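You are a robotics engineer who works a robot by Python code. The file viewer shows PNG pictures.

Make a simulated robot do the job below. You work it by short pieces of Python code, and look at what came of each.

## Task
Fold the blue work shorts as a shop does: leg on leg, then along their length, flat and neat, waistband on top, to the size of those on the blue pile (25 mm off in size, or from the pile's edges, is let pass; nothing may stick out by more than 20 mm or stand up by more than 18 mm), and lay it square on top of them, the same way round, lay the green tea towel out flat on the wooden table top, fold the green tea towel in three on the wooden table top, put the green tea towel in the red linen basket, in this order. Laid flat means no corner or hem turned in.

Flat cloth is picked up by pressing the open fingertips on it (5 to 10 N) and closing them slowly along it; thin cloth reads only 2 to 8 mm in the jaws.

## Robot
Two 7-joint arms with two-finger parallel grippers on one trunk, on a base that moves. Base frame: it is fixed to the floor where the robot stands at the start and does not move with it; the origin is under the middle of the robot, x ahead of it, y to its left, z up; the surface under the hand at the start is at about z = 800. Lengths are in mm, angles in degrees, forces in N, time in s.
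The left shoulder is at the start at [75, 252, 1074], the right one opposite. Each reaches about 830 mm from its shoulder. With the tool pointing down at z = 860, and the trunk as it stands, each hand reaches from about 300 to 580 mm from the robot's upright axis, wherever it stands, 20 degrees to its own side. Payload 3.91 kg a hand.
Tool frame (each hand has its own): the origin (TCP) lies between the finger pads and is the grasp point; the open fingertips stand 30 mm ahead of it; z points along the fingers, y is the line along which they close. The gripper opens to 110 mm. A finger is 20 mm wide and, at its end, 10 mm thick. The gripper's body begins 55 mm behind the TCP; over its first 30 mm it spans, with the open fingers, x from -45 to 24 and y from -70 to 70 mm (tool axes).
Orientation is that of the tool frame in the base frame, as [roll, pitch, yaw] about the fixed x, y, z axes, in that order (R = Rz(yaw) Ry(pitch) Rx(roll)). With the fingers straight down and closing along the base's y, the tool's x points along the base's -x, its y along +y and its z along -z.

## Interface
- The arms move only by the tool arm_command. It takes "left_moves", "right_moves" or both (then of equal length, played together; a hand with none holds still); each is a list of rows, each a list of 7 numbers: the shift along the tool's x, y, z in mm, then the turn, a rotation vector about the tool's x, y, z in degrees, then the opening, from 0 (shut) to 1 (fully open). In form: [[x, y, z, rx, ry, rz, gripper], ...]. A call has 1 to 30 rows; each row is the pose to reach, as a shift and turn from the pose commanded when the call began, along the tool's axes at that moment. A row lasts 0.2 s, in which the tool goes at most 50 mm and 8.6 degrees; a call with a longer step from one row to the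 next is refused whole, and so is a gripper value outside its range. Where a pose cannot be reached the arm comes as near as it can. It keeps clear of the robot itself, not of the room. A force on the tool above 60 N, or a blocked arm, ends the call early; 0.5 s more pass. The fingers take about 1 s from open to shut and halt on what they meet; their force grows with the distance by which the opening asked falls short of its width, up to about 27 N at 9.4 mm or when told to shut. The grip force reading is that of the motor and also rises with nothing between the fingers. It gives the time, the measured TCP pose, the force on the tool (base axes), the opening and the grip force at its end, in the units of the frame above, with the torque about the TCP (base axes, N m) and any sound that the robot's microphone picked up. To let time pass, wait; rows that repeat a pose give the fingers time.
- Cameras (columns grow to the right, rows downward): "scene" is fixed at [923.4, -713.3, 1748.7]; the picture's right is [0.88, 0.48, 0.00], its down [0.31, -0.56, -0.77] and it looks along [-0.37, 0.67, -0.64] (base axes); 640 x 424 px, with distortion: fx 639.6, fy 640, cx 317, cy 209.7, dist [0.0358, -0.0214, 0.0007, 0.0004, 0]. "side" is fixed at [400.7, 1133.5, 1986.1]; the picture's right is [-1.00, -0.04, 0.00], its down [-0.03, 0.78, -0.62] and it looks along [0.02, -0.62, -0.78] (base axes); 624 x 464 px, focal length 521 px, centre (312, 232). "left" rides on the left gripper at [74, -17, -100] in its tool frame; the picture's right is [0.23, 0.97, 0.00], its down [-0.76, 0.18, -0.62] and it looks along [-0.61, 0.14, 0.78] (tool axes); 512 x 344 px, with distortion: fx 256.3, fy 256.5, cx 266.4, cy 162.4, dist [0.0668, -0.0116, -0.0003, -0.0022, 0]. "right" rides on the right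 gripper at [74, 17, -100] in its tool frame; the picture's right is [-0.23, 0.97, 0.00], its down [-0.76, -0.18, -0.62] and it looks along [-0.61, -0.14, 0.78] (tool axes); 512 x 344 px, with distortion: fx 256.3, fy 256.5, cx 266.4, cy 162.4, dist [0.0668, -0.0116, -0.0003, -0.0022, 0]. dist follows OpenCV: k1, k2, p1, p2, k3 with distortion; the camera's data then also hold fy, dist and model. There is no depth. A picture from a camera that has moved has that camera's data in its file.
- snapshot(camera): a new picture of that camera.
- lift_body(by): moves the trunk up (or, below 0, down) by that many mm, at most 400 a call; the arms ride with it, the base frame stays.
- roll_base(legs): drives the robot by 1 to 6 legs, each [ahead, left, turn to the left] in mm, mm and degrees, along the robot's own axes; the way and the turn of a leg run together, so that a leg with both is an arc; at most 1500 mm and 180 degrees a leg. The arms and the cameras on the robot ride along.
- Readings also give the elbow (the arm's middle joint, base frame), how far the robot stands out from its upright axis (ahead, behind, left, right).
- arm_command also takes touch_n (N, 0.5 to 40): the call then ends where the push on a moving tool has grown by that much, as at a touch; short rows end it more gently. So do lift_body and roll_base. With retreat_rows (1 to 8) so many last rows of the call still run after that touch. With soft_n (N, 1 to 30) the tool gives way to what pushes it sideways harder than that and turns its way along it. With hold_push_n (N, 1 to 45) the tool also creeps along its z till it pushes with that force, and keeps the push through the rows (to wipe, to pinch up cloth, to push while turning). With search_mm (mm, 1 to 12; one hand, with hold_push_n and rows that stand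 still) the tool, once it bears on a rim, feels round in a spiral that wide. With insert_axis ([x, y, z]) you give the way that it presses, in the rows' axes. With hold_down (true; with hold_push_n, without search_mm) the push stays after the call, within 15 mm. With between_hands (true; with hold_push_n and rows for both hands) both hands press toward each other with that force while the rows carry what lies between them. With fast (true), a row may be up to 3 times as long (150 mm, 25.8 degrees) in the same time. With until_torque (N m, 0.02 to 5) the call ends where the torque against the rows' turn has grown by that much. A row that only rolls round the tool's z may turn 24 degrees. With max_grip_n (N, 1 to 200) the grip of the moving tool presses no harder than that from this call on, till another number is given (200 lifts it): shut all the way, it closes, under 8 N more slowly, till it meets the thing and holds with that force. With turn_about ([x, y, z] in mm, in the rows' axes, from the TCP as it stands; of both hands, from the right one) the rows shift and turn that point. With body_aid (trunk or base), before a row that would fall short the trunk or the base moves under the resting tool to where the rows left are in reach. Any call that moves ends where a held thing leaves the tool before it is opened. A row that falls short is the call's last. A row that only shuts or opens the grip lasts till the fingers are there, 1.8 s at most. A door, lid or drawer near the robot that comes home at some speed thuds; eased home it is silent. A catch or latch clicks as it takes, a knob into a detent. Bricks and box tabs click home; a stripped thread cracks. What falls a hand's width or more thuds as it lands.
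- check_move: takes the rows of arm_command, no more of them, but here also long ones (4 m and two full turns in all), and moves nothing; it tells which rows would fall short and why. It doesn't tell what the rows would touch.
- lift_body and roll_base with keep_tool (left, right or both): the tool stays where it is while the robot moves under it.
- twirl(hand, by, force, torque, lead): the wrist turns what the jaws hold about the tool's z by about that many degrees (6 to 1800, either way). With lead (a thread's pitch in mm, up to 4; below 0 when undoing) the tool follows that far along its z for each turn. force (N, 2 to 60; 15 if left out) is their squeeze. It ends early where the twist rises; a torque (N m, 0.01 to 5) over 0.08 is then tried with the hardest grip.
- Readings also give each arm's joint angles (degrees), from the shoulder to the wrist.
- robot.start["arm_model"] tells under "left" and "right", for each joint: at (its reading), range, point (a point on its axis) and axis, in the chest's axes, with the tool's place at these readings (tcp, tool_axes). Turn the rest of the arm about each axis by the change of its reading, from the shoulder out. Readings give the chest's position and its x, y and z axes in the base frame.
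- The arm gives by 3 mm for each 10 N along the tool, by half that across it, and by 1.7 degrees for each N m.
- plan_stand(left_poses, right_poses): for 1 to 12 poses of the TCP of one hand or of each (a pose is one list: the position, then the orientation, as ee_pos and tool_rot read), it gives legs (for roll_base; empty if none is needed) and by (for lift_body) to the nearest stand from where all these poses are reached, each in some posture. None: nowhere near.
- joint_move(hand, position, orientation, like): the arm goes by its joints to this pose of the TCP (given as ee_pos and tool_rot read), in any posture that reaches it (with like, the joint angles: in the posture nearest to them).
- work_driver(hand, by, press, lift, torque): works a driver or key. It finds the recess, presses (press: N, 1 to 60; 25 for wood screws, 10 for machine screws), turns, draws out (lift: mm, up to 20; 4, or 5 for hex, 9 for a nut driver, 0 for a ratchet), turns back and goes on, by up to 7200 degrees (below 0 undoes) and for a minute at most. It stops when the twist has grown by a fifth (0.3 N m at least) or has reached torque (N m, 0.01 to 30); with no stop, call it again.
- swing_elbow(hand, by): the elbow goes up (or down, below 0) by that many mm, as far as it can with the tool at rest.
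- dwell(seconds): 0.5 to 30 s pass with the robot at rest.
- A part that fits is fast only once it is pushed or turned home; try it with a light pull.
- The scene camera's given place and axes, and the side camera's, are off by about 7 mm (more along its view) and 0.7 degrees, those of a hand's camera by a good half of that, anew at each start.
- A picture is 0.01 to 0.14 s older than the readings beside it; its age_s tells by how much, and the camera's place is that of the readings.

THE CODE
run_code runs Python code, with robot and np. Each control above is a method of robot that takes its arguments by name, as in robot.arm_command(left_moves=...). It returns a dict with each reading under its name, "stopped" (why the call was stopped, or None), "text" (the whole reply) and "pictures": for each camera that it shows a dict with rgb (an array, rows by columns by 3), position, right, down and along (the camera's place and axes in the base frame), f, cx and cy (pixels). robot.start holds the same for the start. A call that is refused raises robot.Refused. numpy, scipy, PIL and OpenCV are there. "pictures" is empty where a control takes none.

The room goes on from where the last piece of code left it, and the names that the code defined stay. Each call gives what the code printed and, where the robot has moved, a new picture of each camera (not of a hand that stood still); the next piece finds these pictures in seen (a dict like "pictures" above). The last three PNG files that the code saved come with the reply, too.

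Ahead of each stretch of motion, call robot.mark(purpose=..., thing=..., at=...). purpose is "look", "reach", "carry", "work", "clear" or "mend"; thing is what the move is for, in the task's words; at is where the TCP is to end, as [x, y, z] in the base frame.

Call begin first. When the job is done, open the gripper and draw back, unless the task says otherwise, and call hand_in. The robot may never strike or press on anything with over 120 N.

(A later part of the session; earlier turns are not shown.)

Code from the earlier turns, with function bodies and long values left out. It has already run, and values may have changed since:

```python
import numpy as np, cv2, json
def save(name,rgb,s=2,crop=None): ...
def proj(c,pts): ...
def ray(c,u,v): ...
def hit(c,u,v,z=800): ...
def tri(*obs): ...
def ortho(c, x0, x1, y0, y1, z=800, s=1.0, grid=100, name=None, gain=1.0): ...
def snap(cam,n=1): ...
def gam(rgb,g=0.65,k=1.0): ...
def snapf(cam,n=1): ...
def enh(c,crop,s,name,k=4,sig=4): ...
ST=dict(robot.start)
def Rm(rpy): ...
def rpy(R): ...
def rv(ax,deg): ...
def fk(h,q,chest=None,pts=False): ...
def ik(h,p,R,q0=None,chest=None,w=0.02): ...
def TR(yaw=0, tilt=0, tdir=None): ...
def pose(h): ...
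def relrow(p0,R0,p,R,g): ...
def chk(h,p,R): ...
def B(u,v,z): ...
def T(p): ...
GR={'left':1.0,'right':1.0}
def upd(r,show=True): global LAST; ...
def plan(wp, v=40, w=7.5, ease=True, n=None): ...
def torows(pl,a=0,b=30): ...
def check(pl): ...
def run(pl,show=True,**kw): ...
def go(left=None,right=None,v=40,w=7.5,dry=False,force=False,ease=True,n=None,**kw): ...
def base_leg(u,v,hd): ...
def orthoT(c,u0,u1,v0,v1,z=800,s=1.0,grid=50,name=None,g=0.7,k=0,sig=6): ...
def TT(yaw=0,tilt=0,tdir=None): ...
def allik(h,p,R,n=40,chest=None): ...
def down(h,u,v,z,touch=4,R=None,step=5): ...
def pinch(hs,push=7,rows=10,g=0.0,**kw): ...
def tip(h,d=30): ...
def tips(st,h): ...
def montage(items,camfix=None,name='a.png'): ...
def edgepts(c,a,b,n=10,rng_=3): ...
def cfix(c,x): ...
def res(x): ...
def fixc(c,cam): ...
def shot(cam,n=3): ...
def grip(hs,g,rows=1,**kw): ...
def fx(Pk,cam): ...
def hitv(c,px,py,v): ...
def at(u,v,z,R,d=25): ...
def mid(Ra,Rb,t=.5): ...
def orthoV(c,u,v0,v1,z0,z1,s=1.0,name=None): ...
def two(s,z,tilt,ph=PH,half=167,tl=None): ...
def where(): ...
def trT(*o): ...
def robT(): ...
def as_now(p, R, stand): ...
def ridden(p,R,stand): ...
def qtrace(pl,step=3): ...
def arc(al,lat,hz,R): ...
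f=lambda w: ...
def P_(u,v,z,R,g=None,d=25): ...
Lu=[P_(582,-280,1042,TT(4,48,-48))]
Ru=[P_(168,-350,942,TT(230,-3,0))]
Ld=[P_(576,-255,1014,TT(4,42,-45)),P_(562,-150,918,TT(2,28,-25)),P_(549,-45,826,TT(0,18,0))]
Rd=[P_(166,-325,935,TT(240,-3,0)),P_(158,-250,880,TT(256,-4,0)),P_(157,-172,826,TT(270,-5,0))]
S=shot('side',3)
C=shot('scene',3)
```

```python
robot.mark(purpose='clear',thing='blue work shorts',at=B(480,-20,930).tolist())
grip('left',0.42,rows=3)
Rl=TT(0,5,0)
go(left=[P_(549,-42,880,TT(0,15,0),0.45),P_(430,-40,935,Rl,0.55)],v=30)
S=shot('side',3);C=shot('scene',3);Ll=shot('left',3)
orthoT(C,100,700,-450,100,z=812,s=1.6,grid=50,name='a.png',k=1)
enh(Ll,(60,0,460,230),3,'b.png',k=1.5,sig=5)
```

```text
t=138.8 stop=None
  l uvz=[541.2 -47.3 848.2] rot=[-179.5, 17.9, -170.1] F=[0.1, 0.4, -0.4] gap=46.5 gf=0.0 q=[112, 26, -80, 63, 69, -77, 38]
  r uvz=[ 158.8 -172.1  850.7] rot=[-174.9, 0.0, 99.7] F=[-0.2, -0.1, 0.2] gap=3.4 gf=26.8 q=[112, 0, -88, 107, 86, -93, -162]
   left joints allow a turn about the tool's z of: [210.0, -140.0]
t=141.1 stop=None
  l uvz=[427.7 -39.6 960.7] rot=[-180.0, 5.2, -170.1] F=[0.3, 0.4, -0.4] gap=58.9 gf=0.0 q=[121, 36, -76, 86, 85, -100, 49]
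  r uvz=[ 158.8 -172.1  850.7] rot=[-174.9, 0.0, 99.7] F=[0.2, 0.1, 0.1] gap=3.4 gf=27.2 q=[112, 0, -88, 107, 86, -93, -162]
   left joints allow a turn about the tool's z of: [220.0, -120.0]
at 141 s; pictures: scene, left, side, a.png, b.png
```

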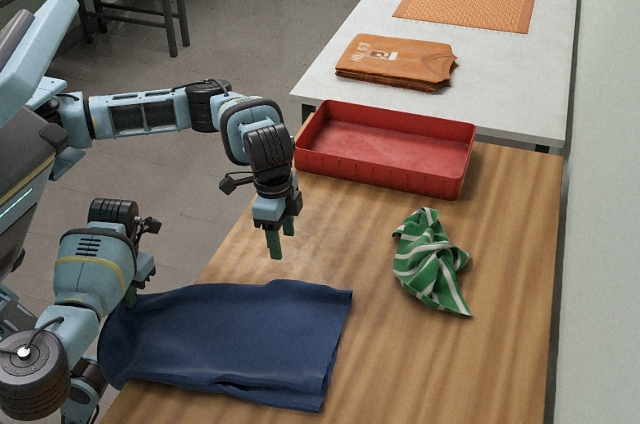

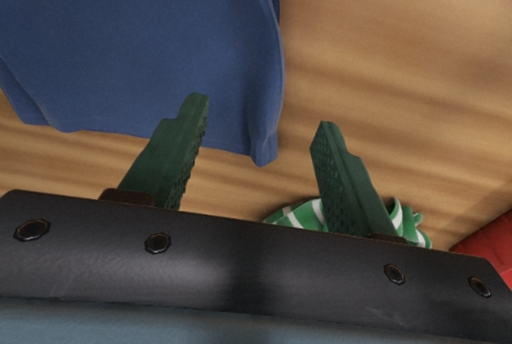

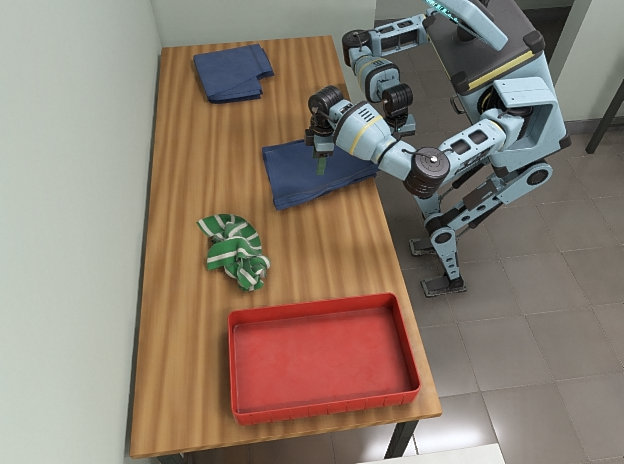

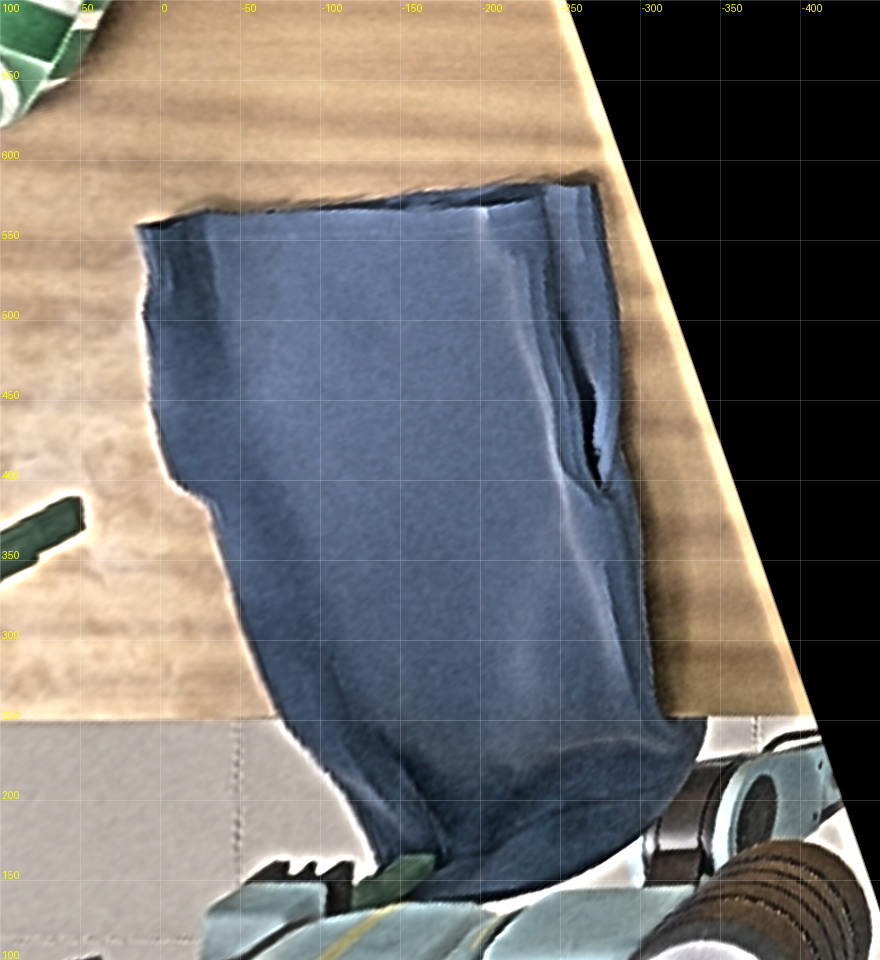

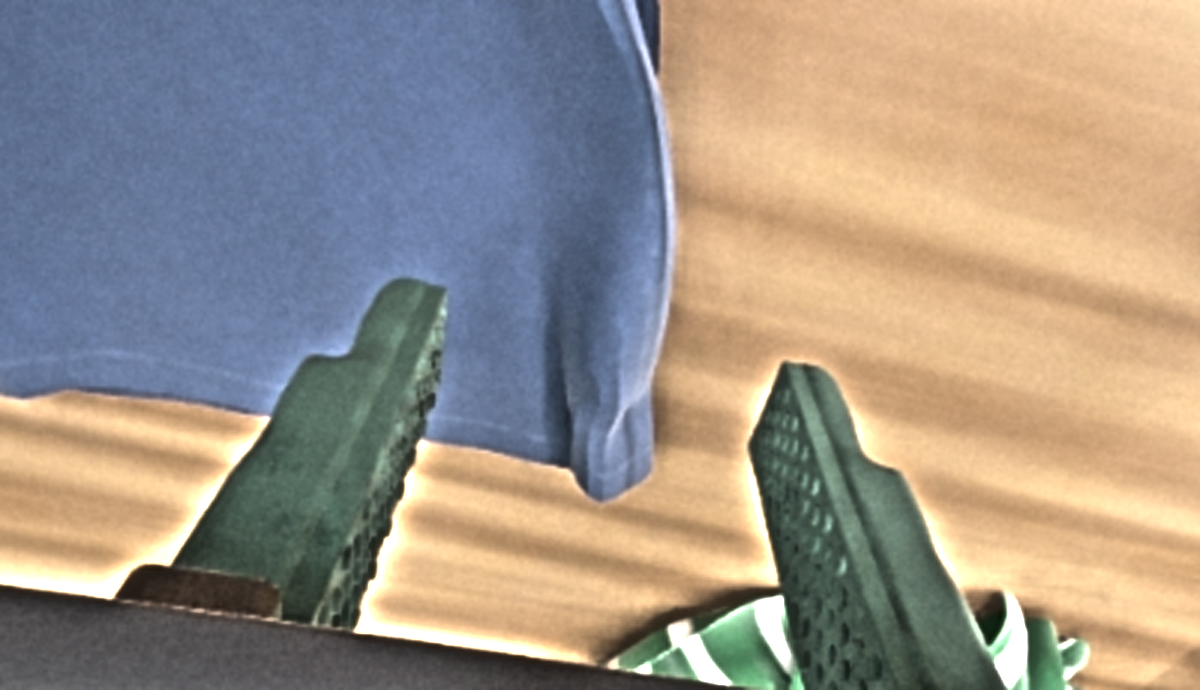

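```python
LL1=Ll
Rl=TT(8,6,98)
robot.mark(purpose='reach',thing='blue work shorts',at=B(365,-60,835).tolist())
go(left=[P_(362,-55,865,Rl,0.6,30)],v=30)
S=shot('side',4);C=shot('scene',4);Ll=shot('left',4)
enh(Ll,(100,0,420,230),3.5,'a.png',k=1.5,sig=5)
orthoT(Ll,280,480,-160,40,z=808,s=4,grid=20,name='b.png',k=2)
orthoT(S,200,620,-340,60,z=806,s=2.2,grid=50,name='c.png',k=1.5)
```

```text
t=142.4 stop=None
  l uvz=[362.1 -58.2 894.5] rot=[174.0, -0.2, -162.4] F=[-0.3, -0.1, -0.1] gap=66.0 gf=0.1 q=[115, 37, -79, 99, 84, -103, 69]
  r uvz=[ 158.8 -172.2  850.8] rot=[-174.9, 0.0, 99.7] F=[0.1, -0.1, 0.4] gap=3.4 gf=26.9 q=[112, 0, -88, 107, 86, -93, -162]
   left joints allow a turn about the tool's z of: [240.0, -100.0]
at 142 s; pictures: scene, left, side, a.png, b.png, c.png
```

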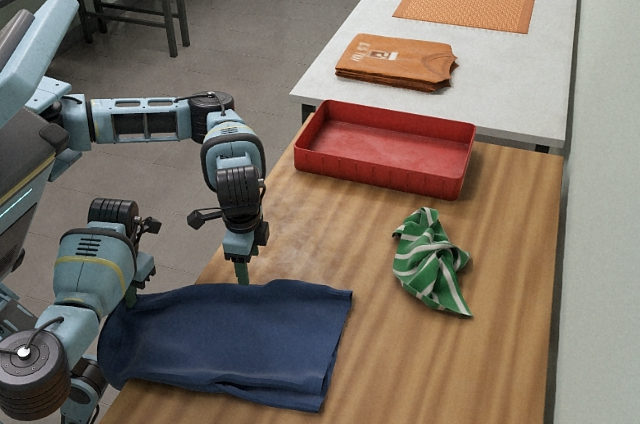

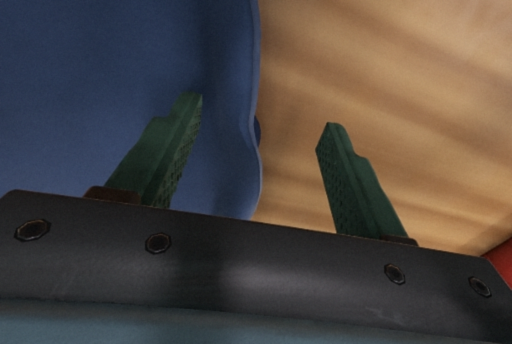

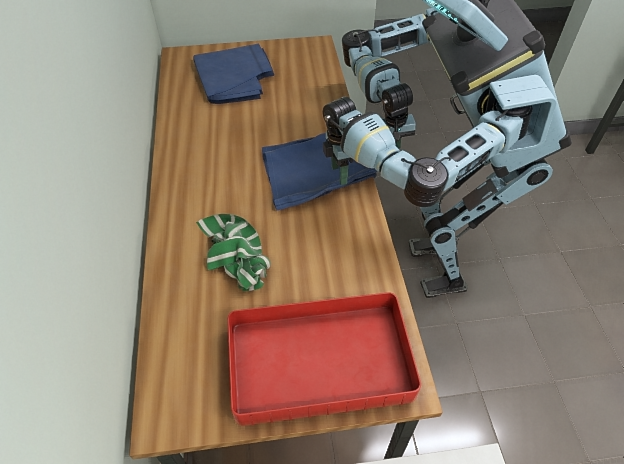

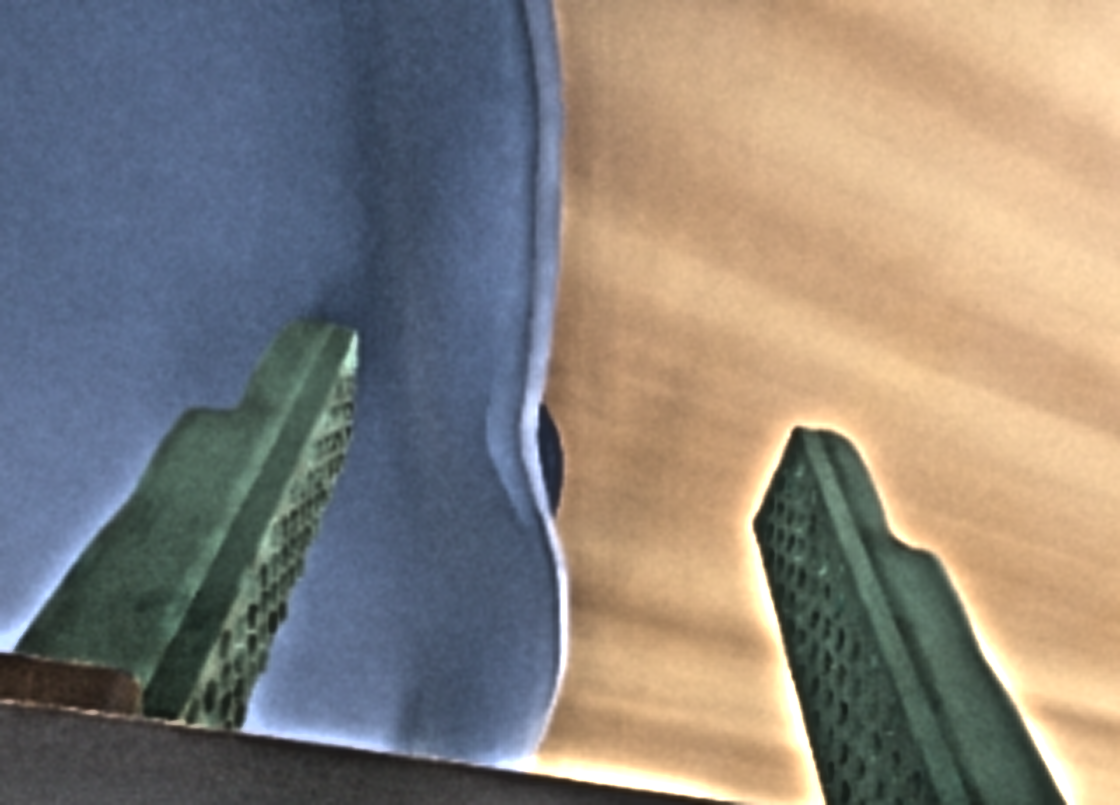

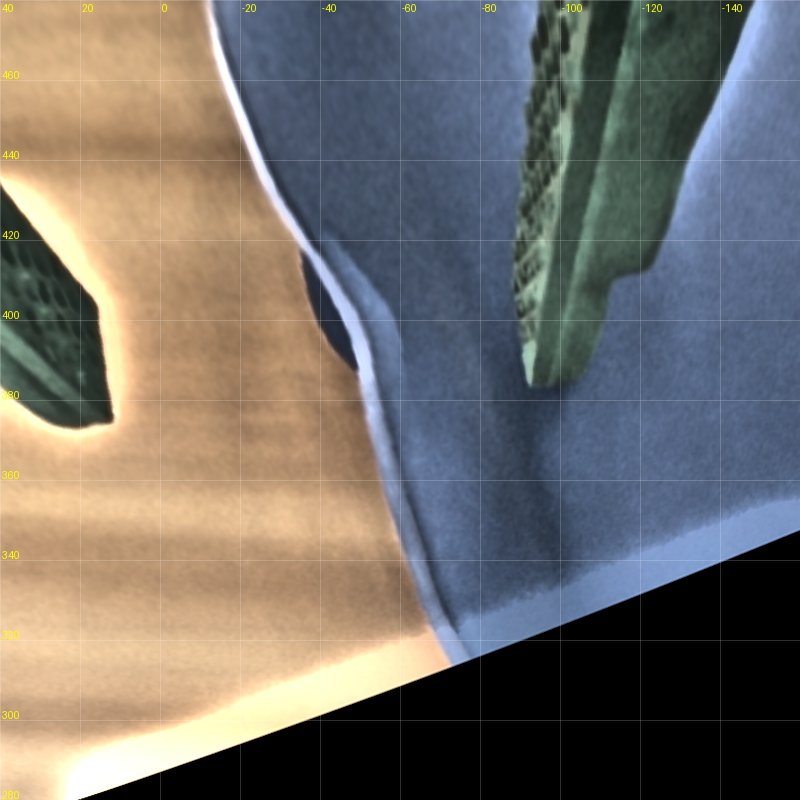

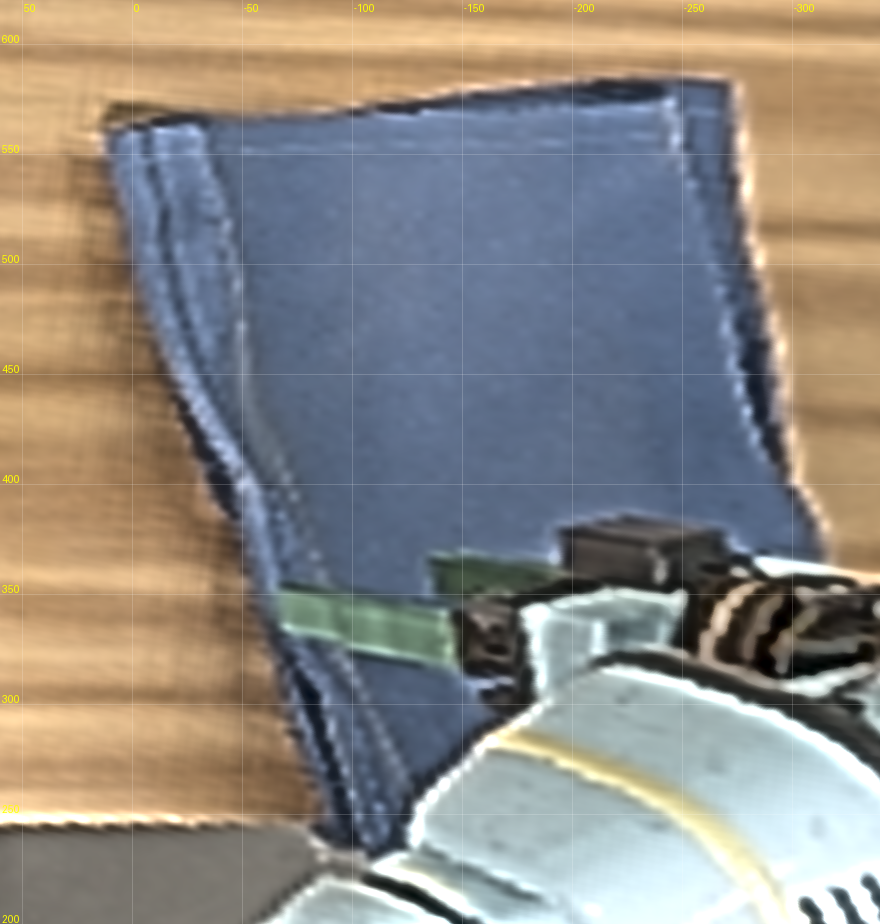

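```python
Rl=TT(10,6,100)
go(left=[P_(361,-76,826,Rl,0.58,30)],v=20)
q=T(at(361,-76,795,Rl,30));down('left',*q,touch=5,step=4);print(T(tip('left')))
Ll=shot('left',2);enh(Ll,(120,0,400,220),3,'a.png',k=1.5,sig=5)
```

```text
t=143.7 stop=None
  l uvz=[362.1 -79.3 855.5] rot=[173.9, 0.3, -160.5] F=[0.1, 0.3, -0.1] gap=66.0 gf=0.1 q=[113, 34, -82, 98, 81, -99, 72]
  r uvz=[ 158.7 -172.1  850.8] rot=[-174.9, 0.0, 99.7] F=[0.2, 0.0, 0.6] gap=3.4 gf=27.4 q=[112, 0, -88, 107, 86, -93, -162]
   left joints allow a turn about the tool's z of: [240.0, -100.0]
t=145.6 stop=stopped in row 7 (left hand): the force on the tool changed by as much as was asked; the commanded pose now lies on the row's line, as far along as the tool got
  l uvz=[362.2 -79.7 838.1] rot=[174.1, 0.3, -160.6] F=[0.0, 0.7, 2.1] gap=65.7 gf=0.0 q=[111, 34, -83, 98, 79, -98, 72]
  r uvz=[ 158.5 -172.2  850.8] rot=[-174.9, 0.0, 99.7] F=[0.1, -0.3, 0.4] gap=3.4 gf=26.6 q=[112, 0, -88, 107, 86, -93, -162]
   left joints allow a turn about the tool's z of: [240.0, -100.0] | stopped in row 7 (left hand): the force on the tool changed by as much as was asked; the commanded pose now lies on the row's line, as far along as the tool got
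[361.79043034 -76.59226216 808.25932454]
at 146 s; pictures: scene, left, side, a.png
```

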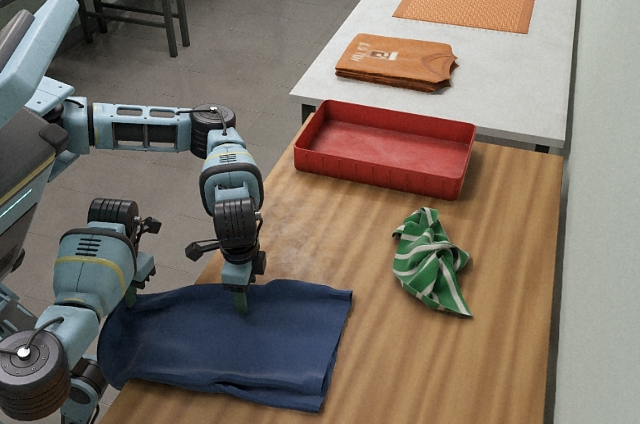

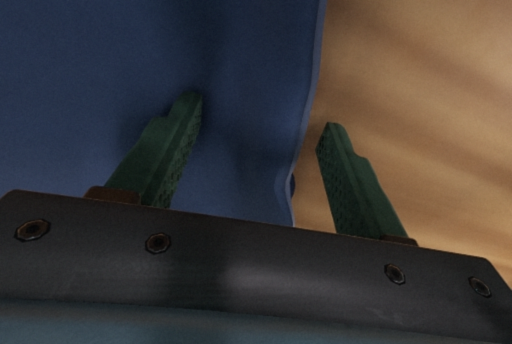

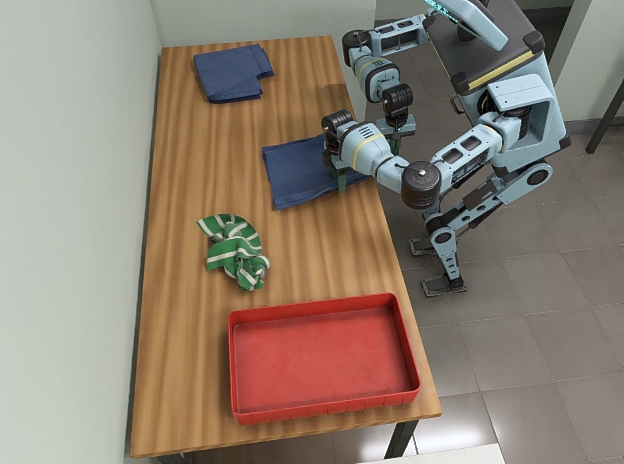

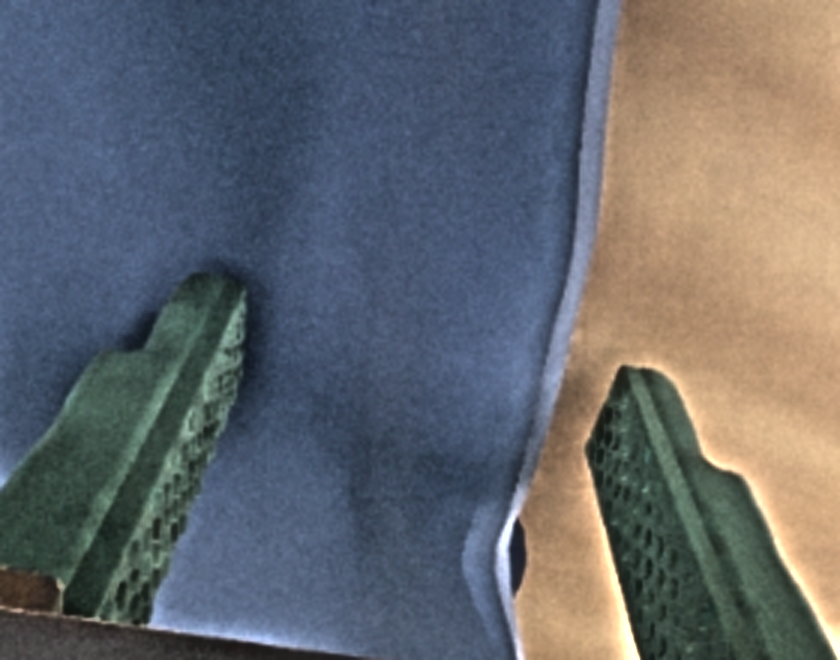

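```python
robot.mark(purpose='work',thing='blue work shorts',at=ST['left_ee_pos'])
pinch('left',8,rows=9)
S=shot('side',3);C=shot('scene',3);Ll=shot('left',3)
enh(Ll,(120,0,400,220),3,'a.png',k=1.5,sig=5)
orthoT(C,100,700,-450,100,z=812,s=1.6,grid=50,name='b.png',k=1)
```

```text
t=148.7 stop=None
  l uvz=[361.6 -79.7 835.4] rot=[174.1, 0.1, -160.5] F=[0.8, -0.7, 8.4] gap=9.6 gf=26.9 q=[110, 34, -83, 97, 79, -98, 72]
  r uvz=[ 158.4 -172.1  850.9] rot=[-174.9, 0.0, 99.7] F=[0.1, 0.3, 0.4] gap=3.4 gf=26.7 q=[112, 0, -88, 107, 86, -93, -162]
   left joints allow a turn about the tool's z of: [240.0, -100.0]
at 149 s; pictures: scene, left, side, a.png, b.png
```

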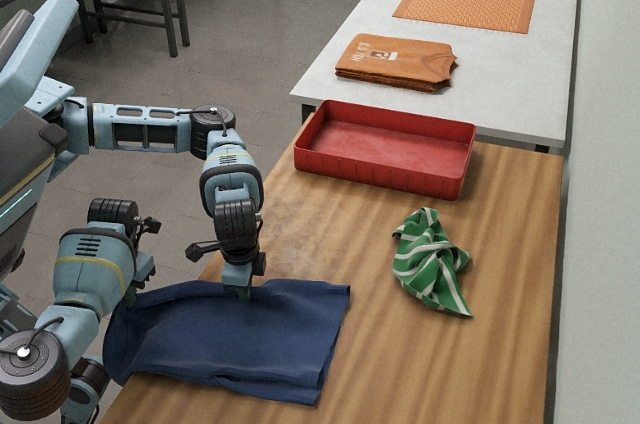

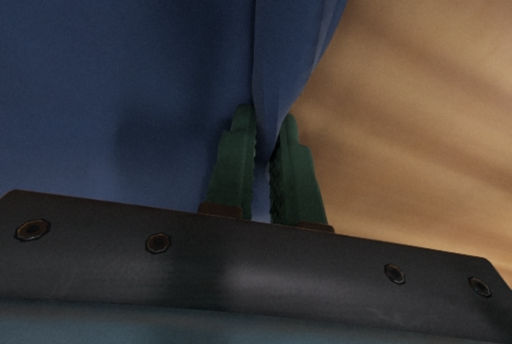

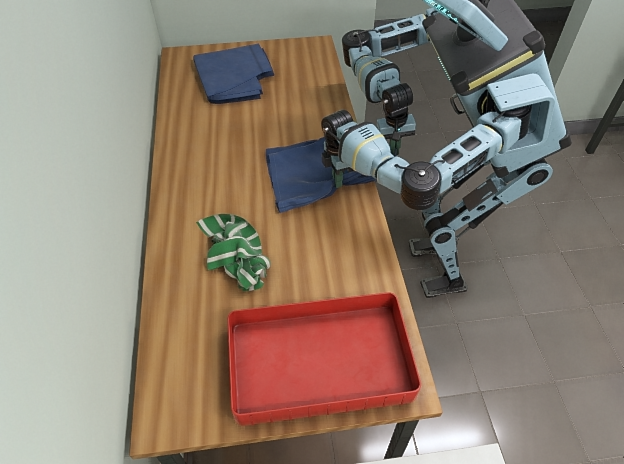

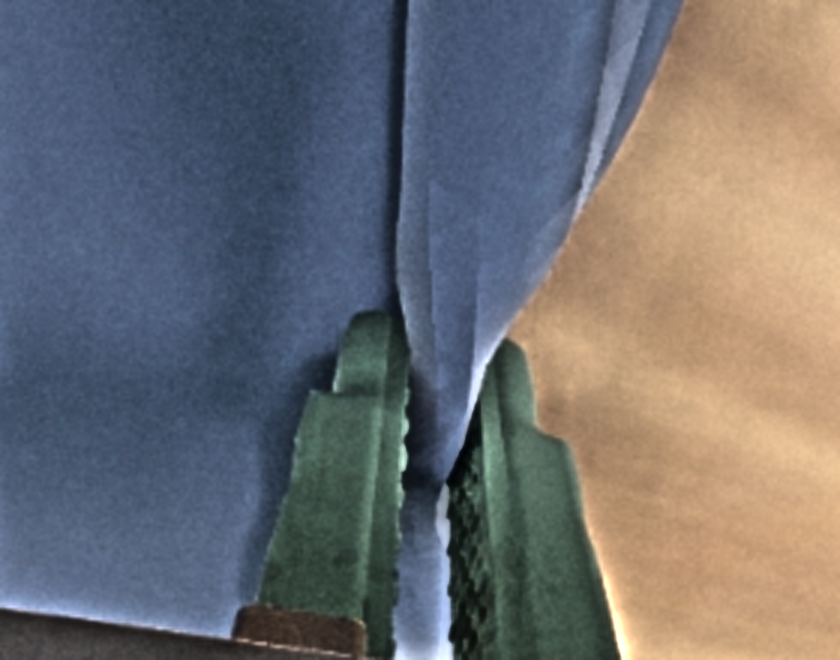

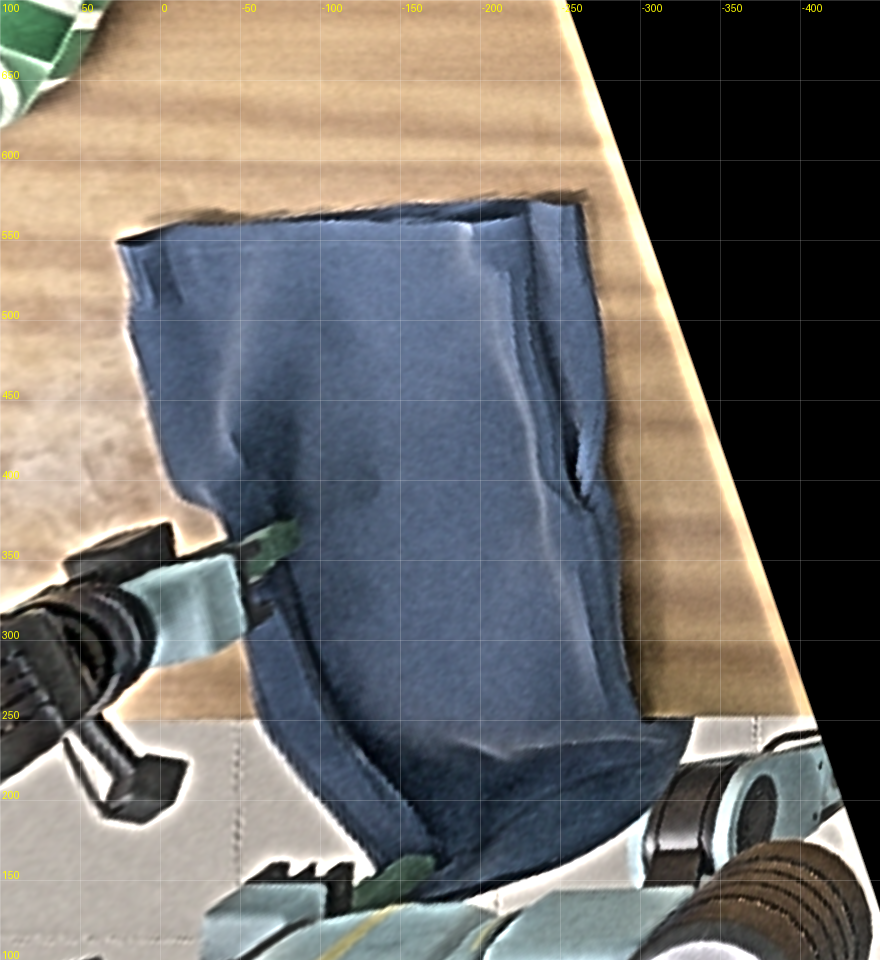

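```python
robot.mark(purpose='clear',thing='blue work shorts',at=B(185,-168,820).tolist())
go(right=[P_(188,-168,792,TT(270,-3,0))],v=15)
grip('right',0.3,rows=2)
Rr_=TT(187,6,277)
robot.mark(purpose='reach',thing='blue work shorts',at=B(375,-270,835).tolist())
go(right=[P_(186,-180,880,TT(262,-3,0),0.4),P_(290,-255,900,TT(220,0,0),0.55),P_(375,-272,875,Rr_,0.6,30)],v=32)
S=shot('side',4);C=shot('scene',4);Rr=shot('right',4)
enh(Rr,(100,0,420,230),3.5,'a.png',k=1.5,sig=5)
orthoT(Rr,240,440,-380,-180,z=812,s=4,grid=20,name='b.png',k=2)
orthoT(C,100,700,-450,100,z=812,s=1.6,grid=50,name='c.png',k=1)
```

```text
t=150.1 stop=None
  l uvz=[361.6 -79.7 835.4] rot=[174.1, 0.1, -160.5] F=[0.8, -0.6, 7.9] gap=9.6 gf=27.1 q=[110, 34, -83, 97, 79, -98, 72]
  r uvz=[ 189.6 -168.7  816.7] rot=[-176.9, 0.0, 99.5] F=[-0.4, 0.0, 0.5] gap=3.4 gf=27.2 q=[110, 0, -91, 102, 82, -91, -168]
   right joints allow a turn about the tool's z of: [340.0, 0.0]
t=151.1 stop=None
  l uvz=[361.6 -79.7 835.4] rot=[174.1, 0.1, -160.5] F=[0.7, -0.6, 8.0] gap=9.6 gf=26.5 q=[110, 34, -83, 97, 79, -98, 72]
  r uvz=[ 189.8 -168.5  817.1] rot=[-177.0, -0.1, 99.4] F=[-0.5, 0.0, 0.6] gap=33.2 gf=0.1 q=[110, 0, -91, 102, 82, -91, -168]
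   right joints allow a turn about the tool's z of: [340.0, 0.0]
t=154.7 stop=None
  l uvz=[361.6 -79.7 835.4] rot=[174.1, 0.1, -160.5] F=[0.6, -0.4, 7.8] gap=9.6 gf=26.6 q=[110, 34, -83, 97, 79, -98, 72]
  r uvz=[ 375.4 -268.   904.2] rot=[174.1, 0.1, 16.9] F=[-0.2, 0.1, 0.9] gap=64.8 gf=0.0 q=[120, 9, -84, 80, 85, -101, -117]
   right joints allow a turn about the tool's z of: [290.0, -50.0]
at 155 s; pictures: scene, right, side, a.png, b.png, c.png
```

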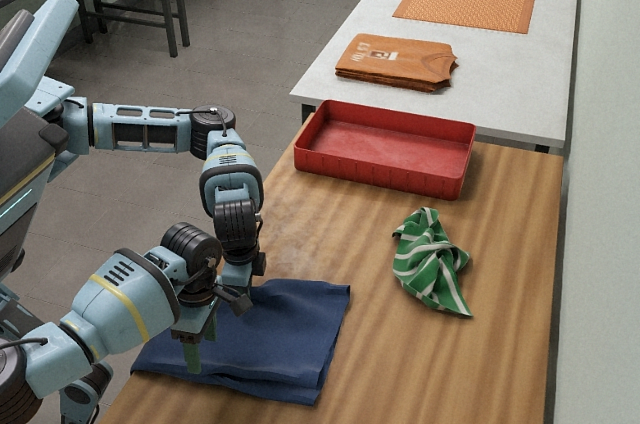

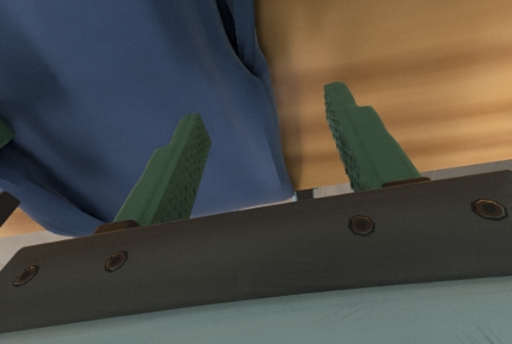

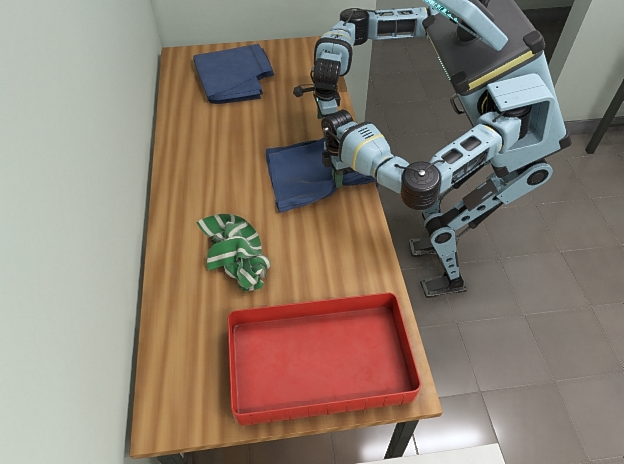

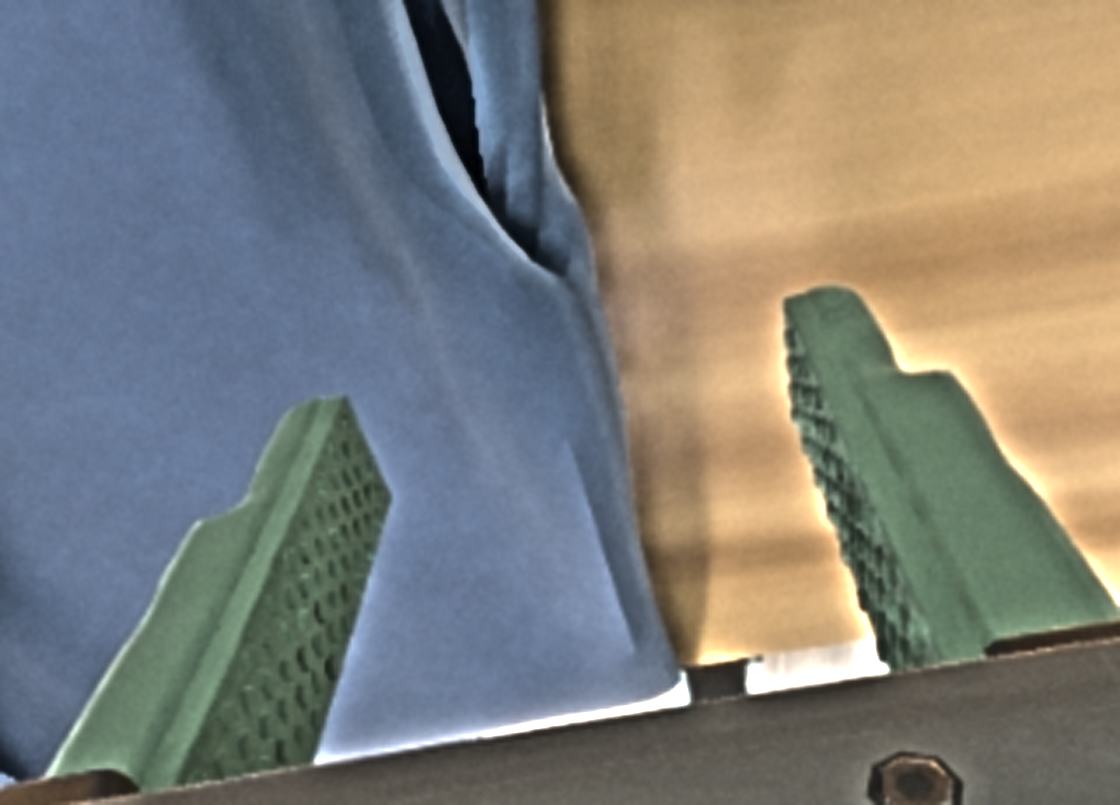

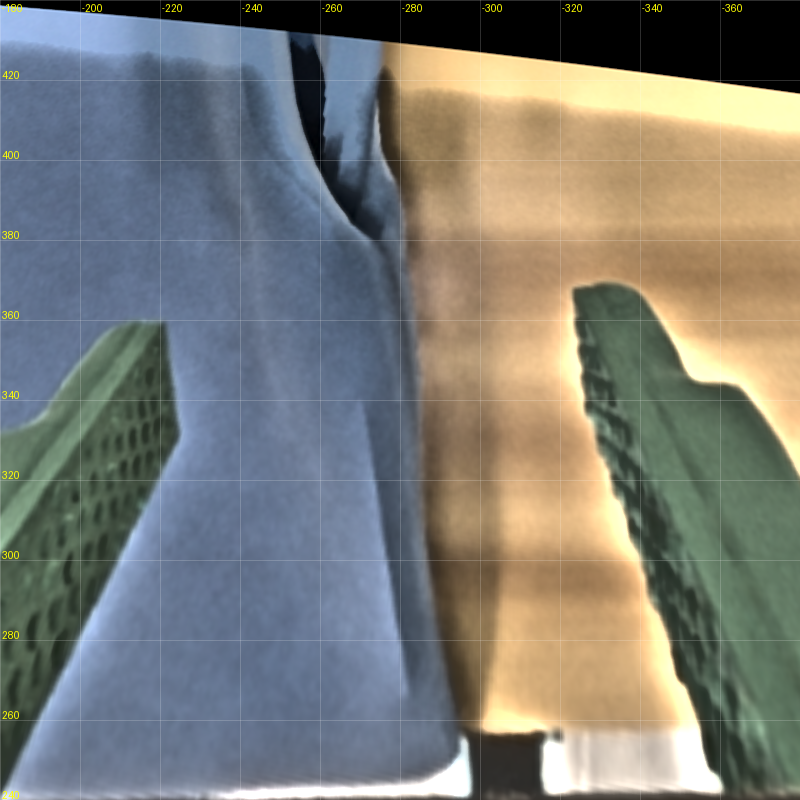

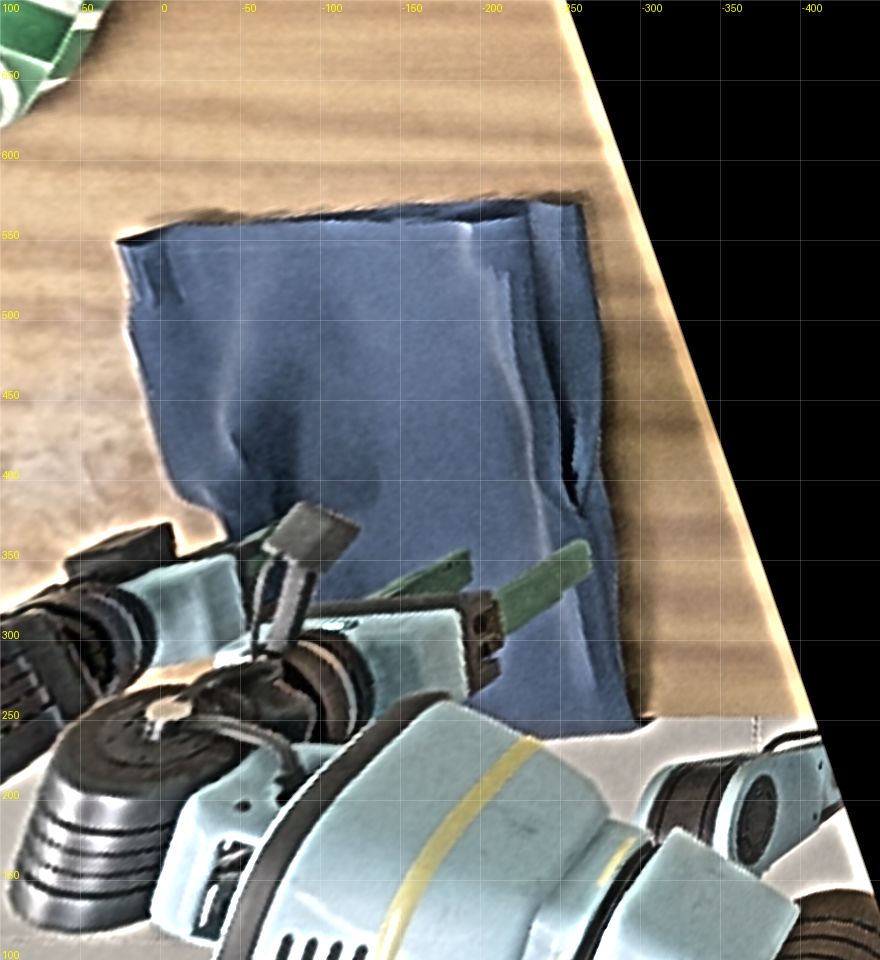

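```python
Rr_=TT(185,4,275)
go(right=[P_(370,-267,845,Rr_,0.5,30)],v=20)
q=T(at(370,-267,798,Rr_,30));down('right',*q,touch=5,step=4);print(T(tip('right')))
Rr=shot('right',2);enh(Rr,(120,0,400,220),3,'a.png',k=1.5,sig=5)
```

```text
t=155.9 stop=None
  l uvz=[361.6 -79.7 835.4] rot=[174.1, 0.1, -160.5] F=[0.7, -0.5, 7.6] gap=9.6 gf=27.6 q=[110, 34, -83, 97, 79, -98, 72]
  r uvz=[ 368.7 -265.   875.5] rot=[175.7, 0.0, 14.9] F=[-0.8, 0.1, 0.9] gap=55.5 gf=0.0 q=[117, 10, -85, 82, 83, -98, -114]
   right joints allow a turn about the tool's z of: [290.0, -50.0]
t=158.9 stop=stopped in row 12 (right hand): the force on the tool changed by as much as was asked; the commanded pose now lies on the row's line, as far along as the tool got
  l uvz=[361.9 -79.7 836.8] rot=[174.0, 0.2, -160.6] F=[-0.4, -0.1, 2.9] gap=9.3 gf=26.4 q=[110, 34, -83, 97, 79, -98, 72]
  r uvz=[ 369.8 -264.7  837.5] rot=[175.8, 0.0, 14.9] F=[0.1, 0.4, 2.7] gap=55.2 gf=0.0 q=[114, 10, -87, 81, 81, -94, -114]
   right joints allow a turn about the tool's z of: [290.0, -50.0] | stopped in row 12 (right hand): the force on the tool changed by as much as was asked; the commanded pose now lies on the row's line, as far along as the tool got
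[ 369.98843143 -266.87781748  807.58056568]
at 159 s; pictures: scene, right, side, a.png
```

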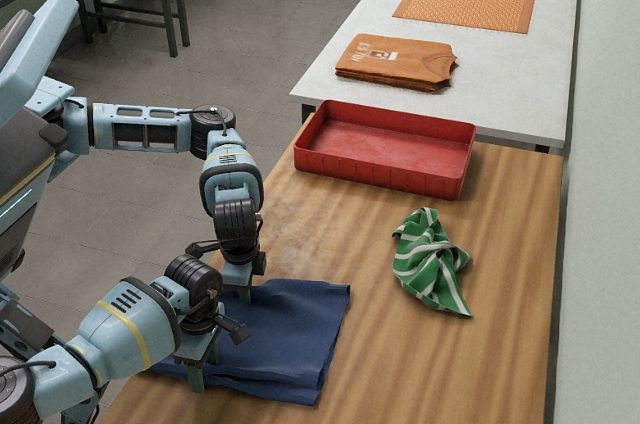

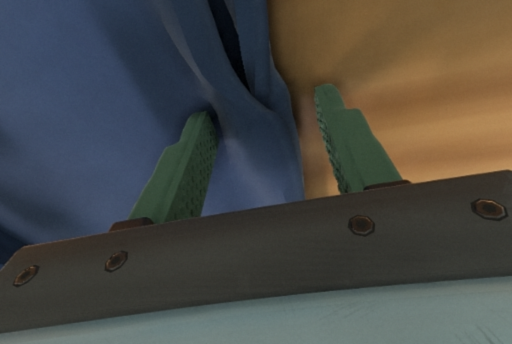

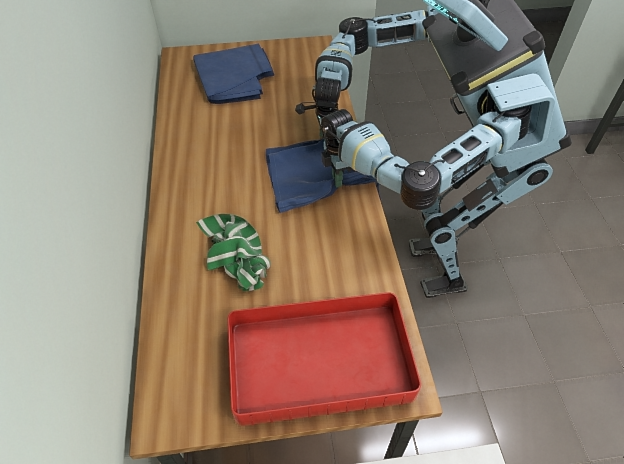

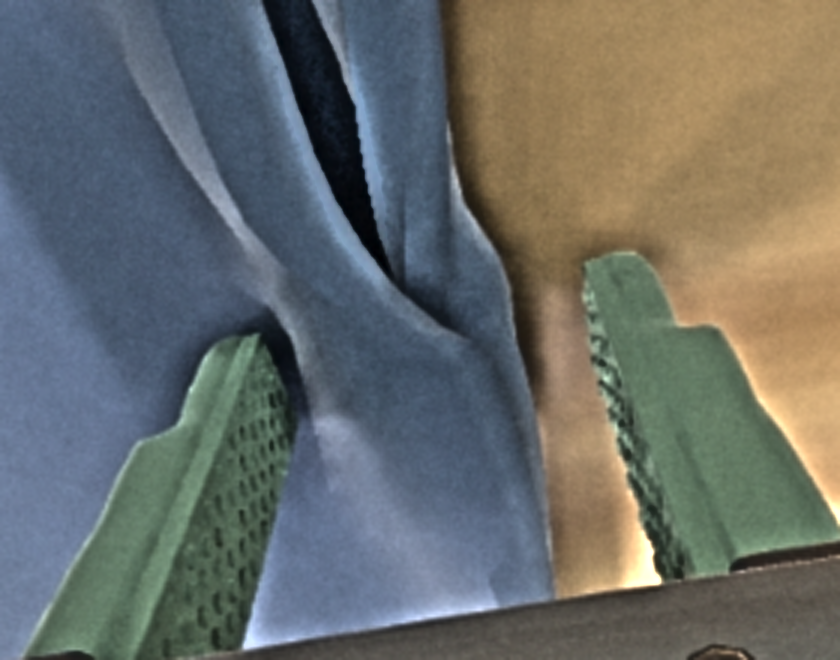

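```python
robot.mark(purpose='work',thing='blue work shorts',at=ST['right_ee_pos'])
gs=np.r_[0.5,0.5,np.linspace(0.5,0,9)[1:],0,0];sh=np.r_[0,0,np.linspace(0,-10,9)[1:],-10,-10]
upd(robot.arm_command(right_moves=[[0,float(s),0,0,0,0,float(g)] for s,g in zip(sh,gs)],hold_push_n=7));GR['right']=0.
lp,rp=T(tip('left',25)),T(tip('right',25));print(lp,rp,np.linalg.norm(lp-rp))
robot.mark(purpose='carry',thing='blue work shorts',at=B(400,-170,950).tolist())
go(left=[P_(lp[0]+25,lp[1],900,TT(6,6,-84))],right=[P_(rp[0]+25,rp[1],900,TT(184,0,0))],v=15,w=4)
S=shot('side',3);C=shot('scene',3)
save('a.png',gam(S['rgb'],.6,1.2),6,(250,110,400,230))
save('b.png',gam(C['rgb'],.6,1.2),3.5,(90,220,380,424))
```

```text
t=161.6 stop=None
  l uvz=[361.6 -80.8 836.6] rot=[174.2, 0.2, -160.7] F=[0.6, -2.0, 3.4] gap=9.3 gf=26.7 q=[110, 34, -83, 97, 79, -98, 72]
  r uvz=[ 369.  -253.8  834.9] rot=[176.2, 0.0, 14.8] F=[-1.0, 0.4, 8.6] gap=6.8 gf=9.6 q=[114, 8, -87, 79, 81, -94, -114]
   right joints allow a turn about the tool's z of: [290.0, -50.0]
[361.22381009 -78.26821881 811.72813381] [ 369.15974112 -255.45347314  809.95496329] 177.37174940503053
t=163.6 stop=None
  l uvz=[386.4 -74.9 922.9] rot=[-174.0, -0.1, -164.2] F=[0.5, -2.7, -1.4] gap=8.1 gf=22.6 q=[114, 37, -73, 94, 88, -98, 62]
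  r uvz=[ 394.1 -255.6  921.5] rot=[179.4, 0.0, 14.0] F=[-1.1, 2.5, -0.3] gap=6.5 gf=10.0 q=[120, 8, -80, 74, 86, -99, -118]
   left joints allow a turn about the tool's z of: [230.0, -110.0] | right joints allow a turn about the tool's z of: [290.0, -50.0]
at 165 s; pictures: scene, right, left, side, a.png, b.png
```

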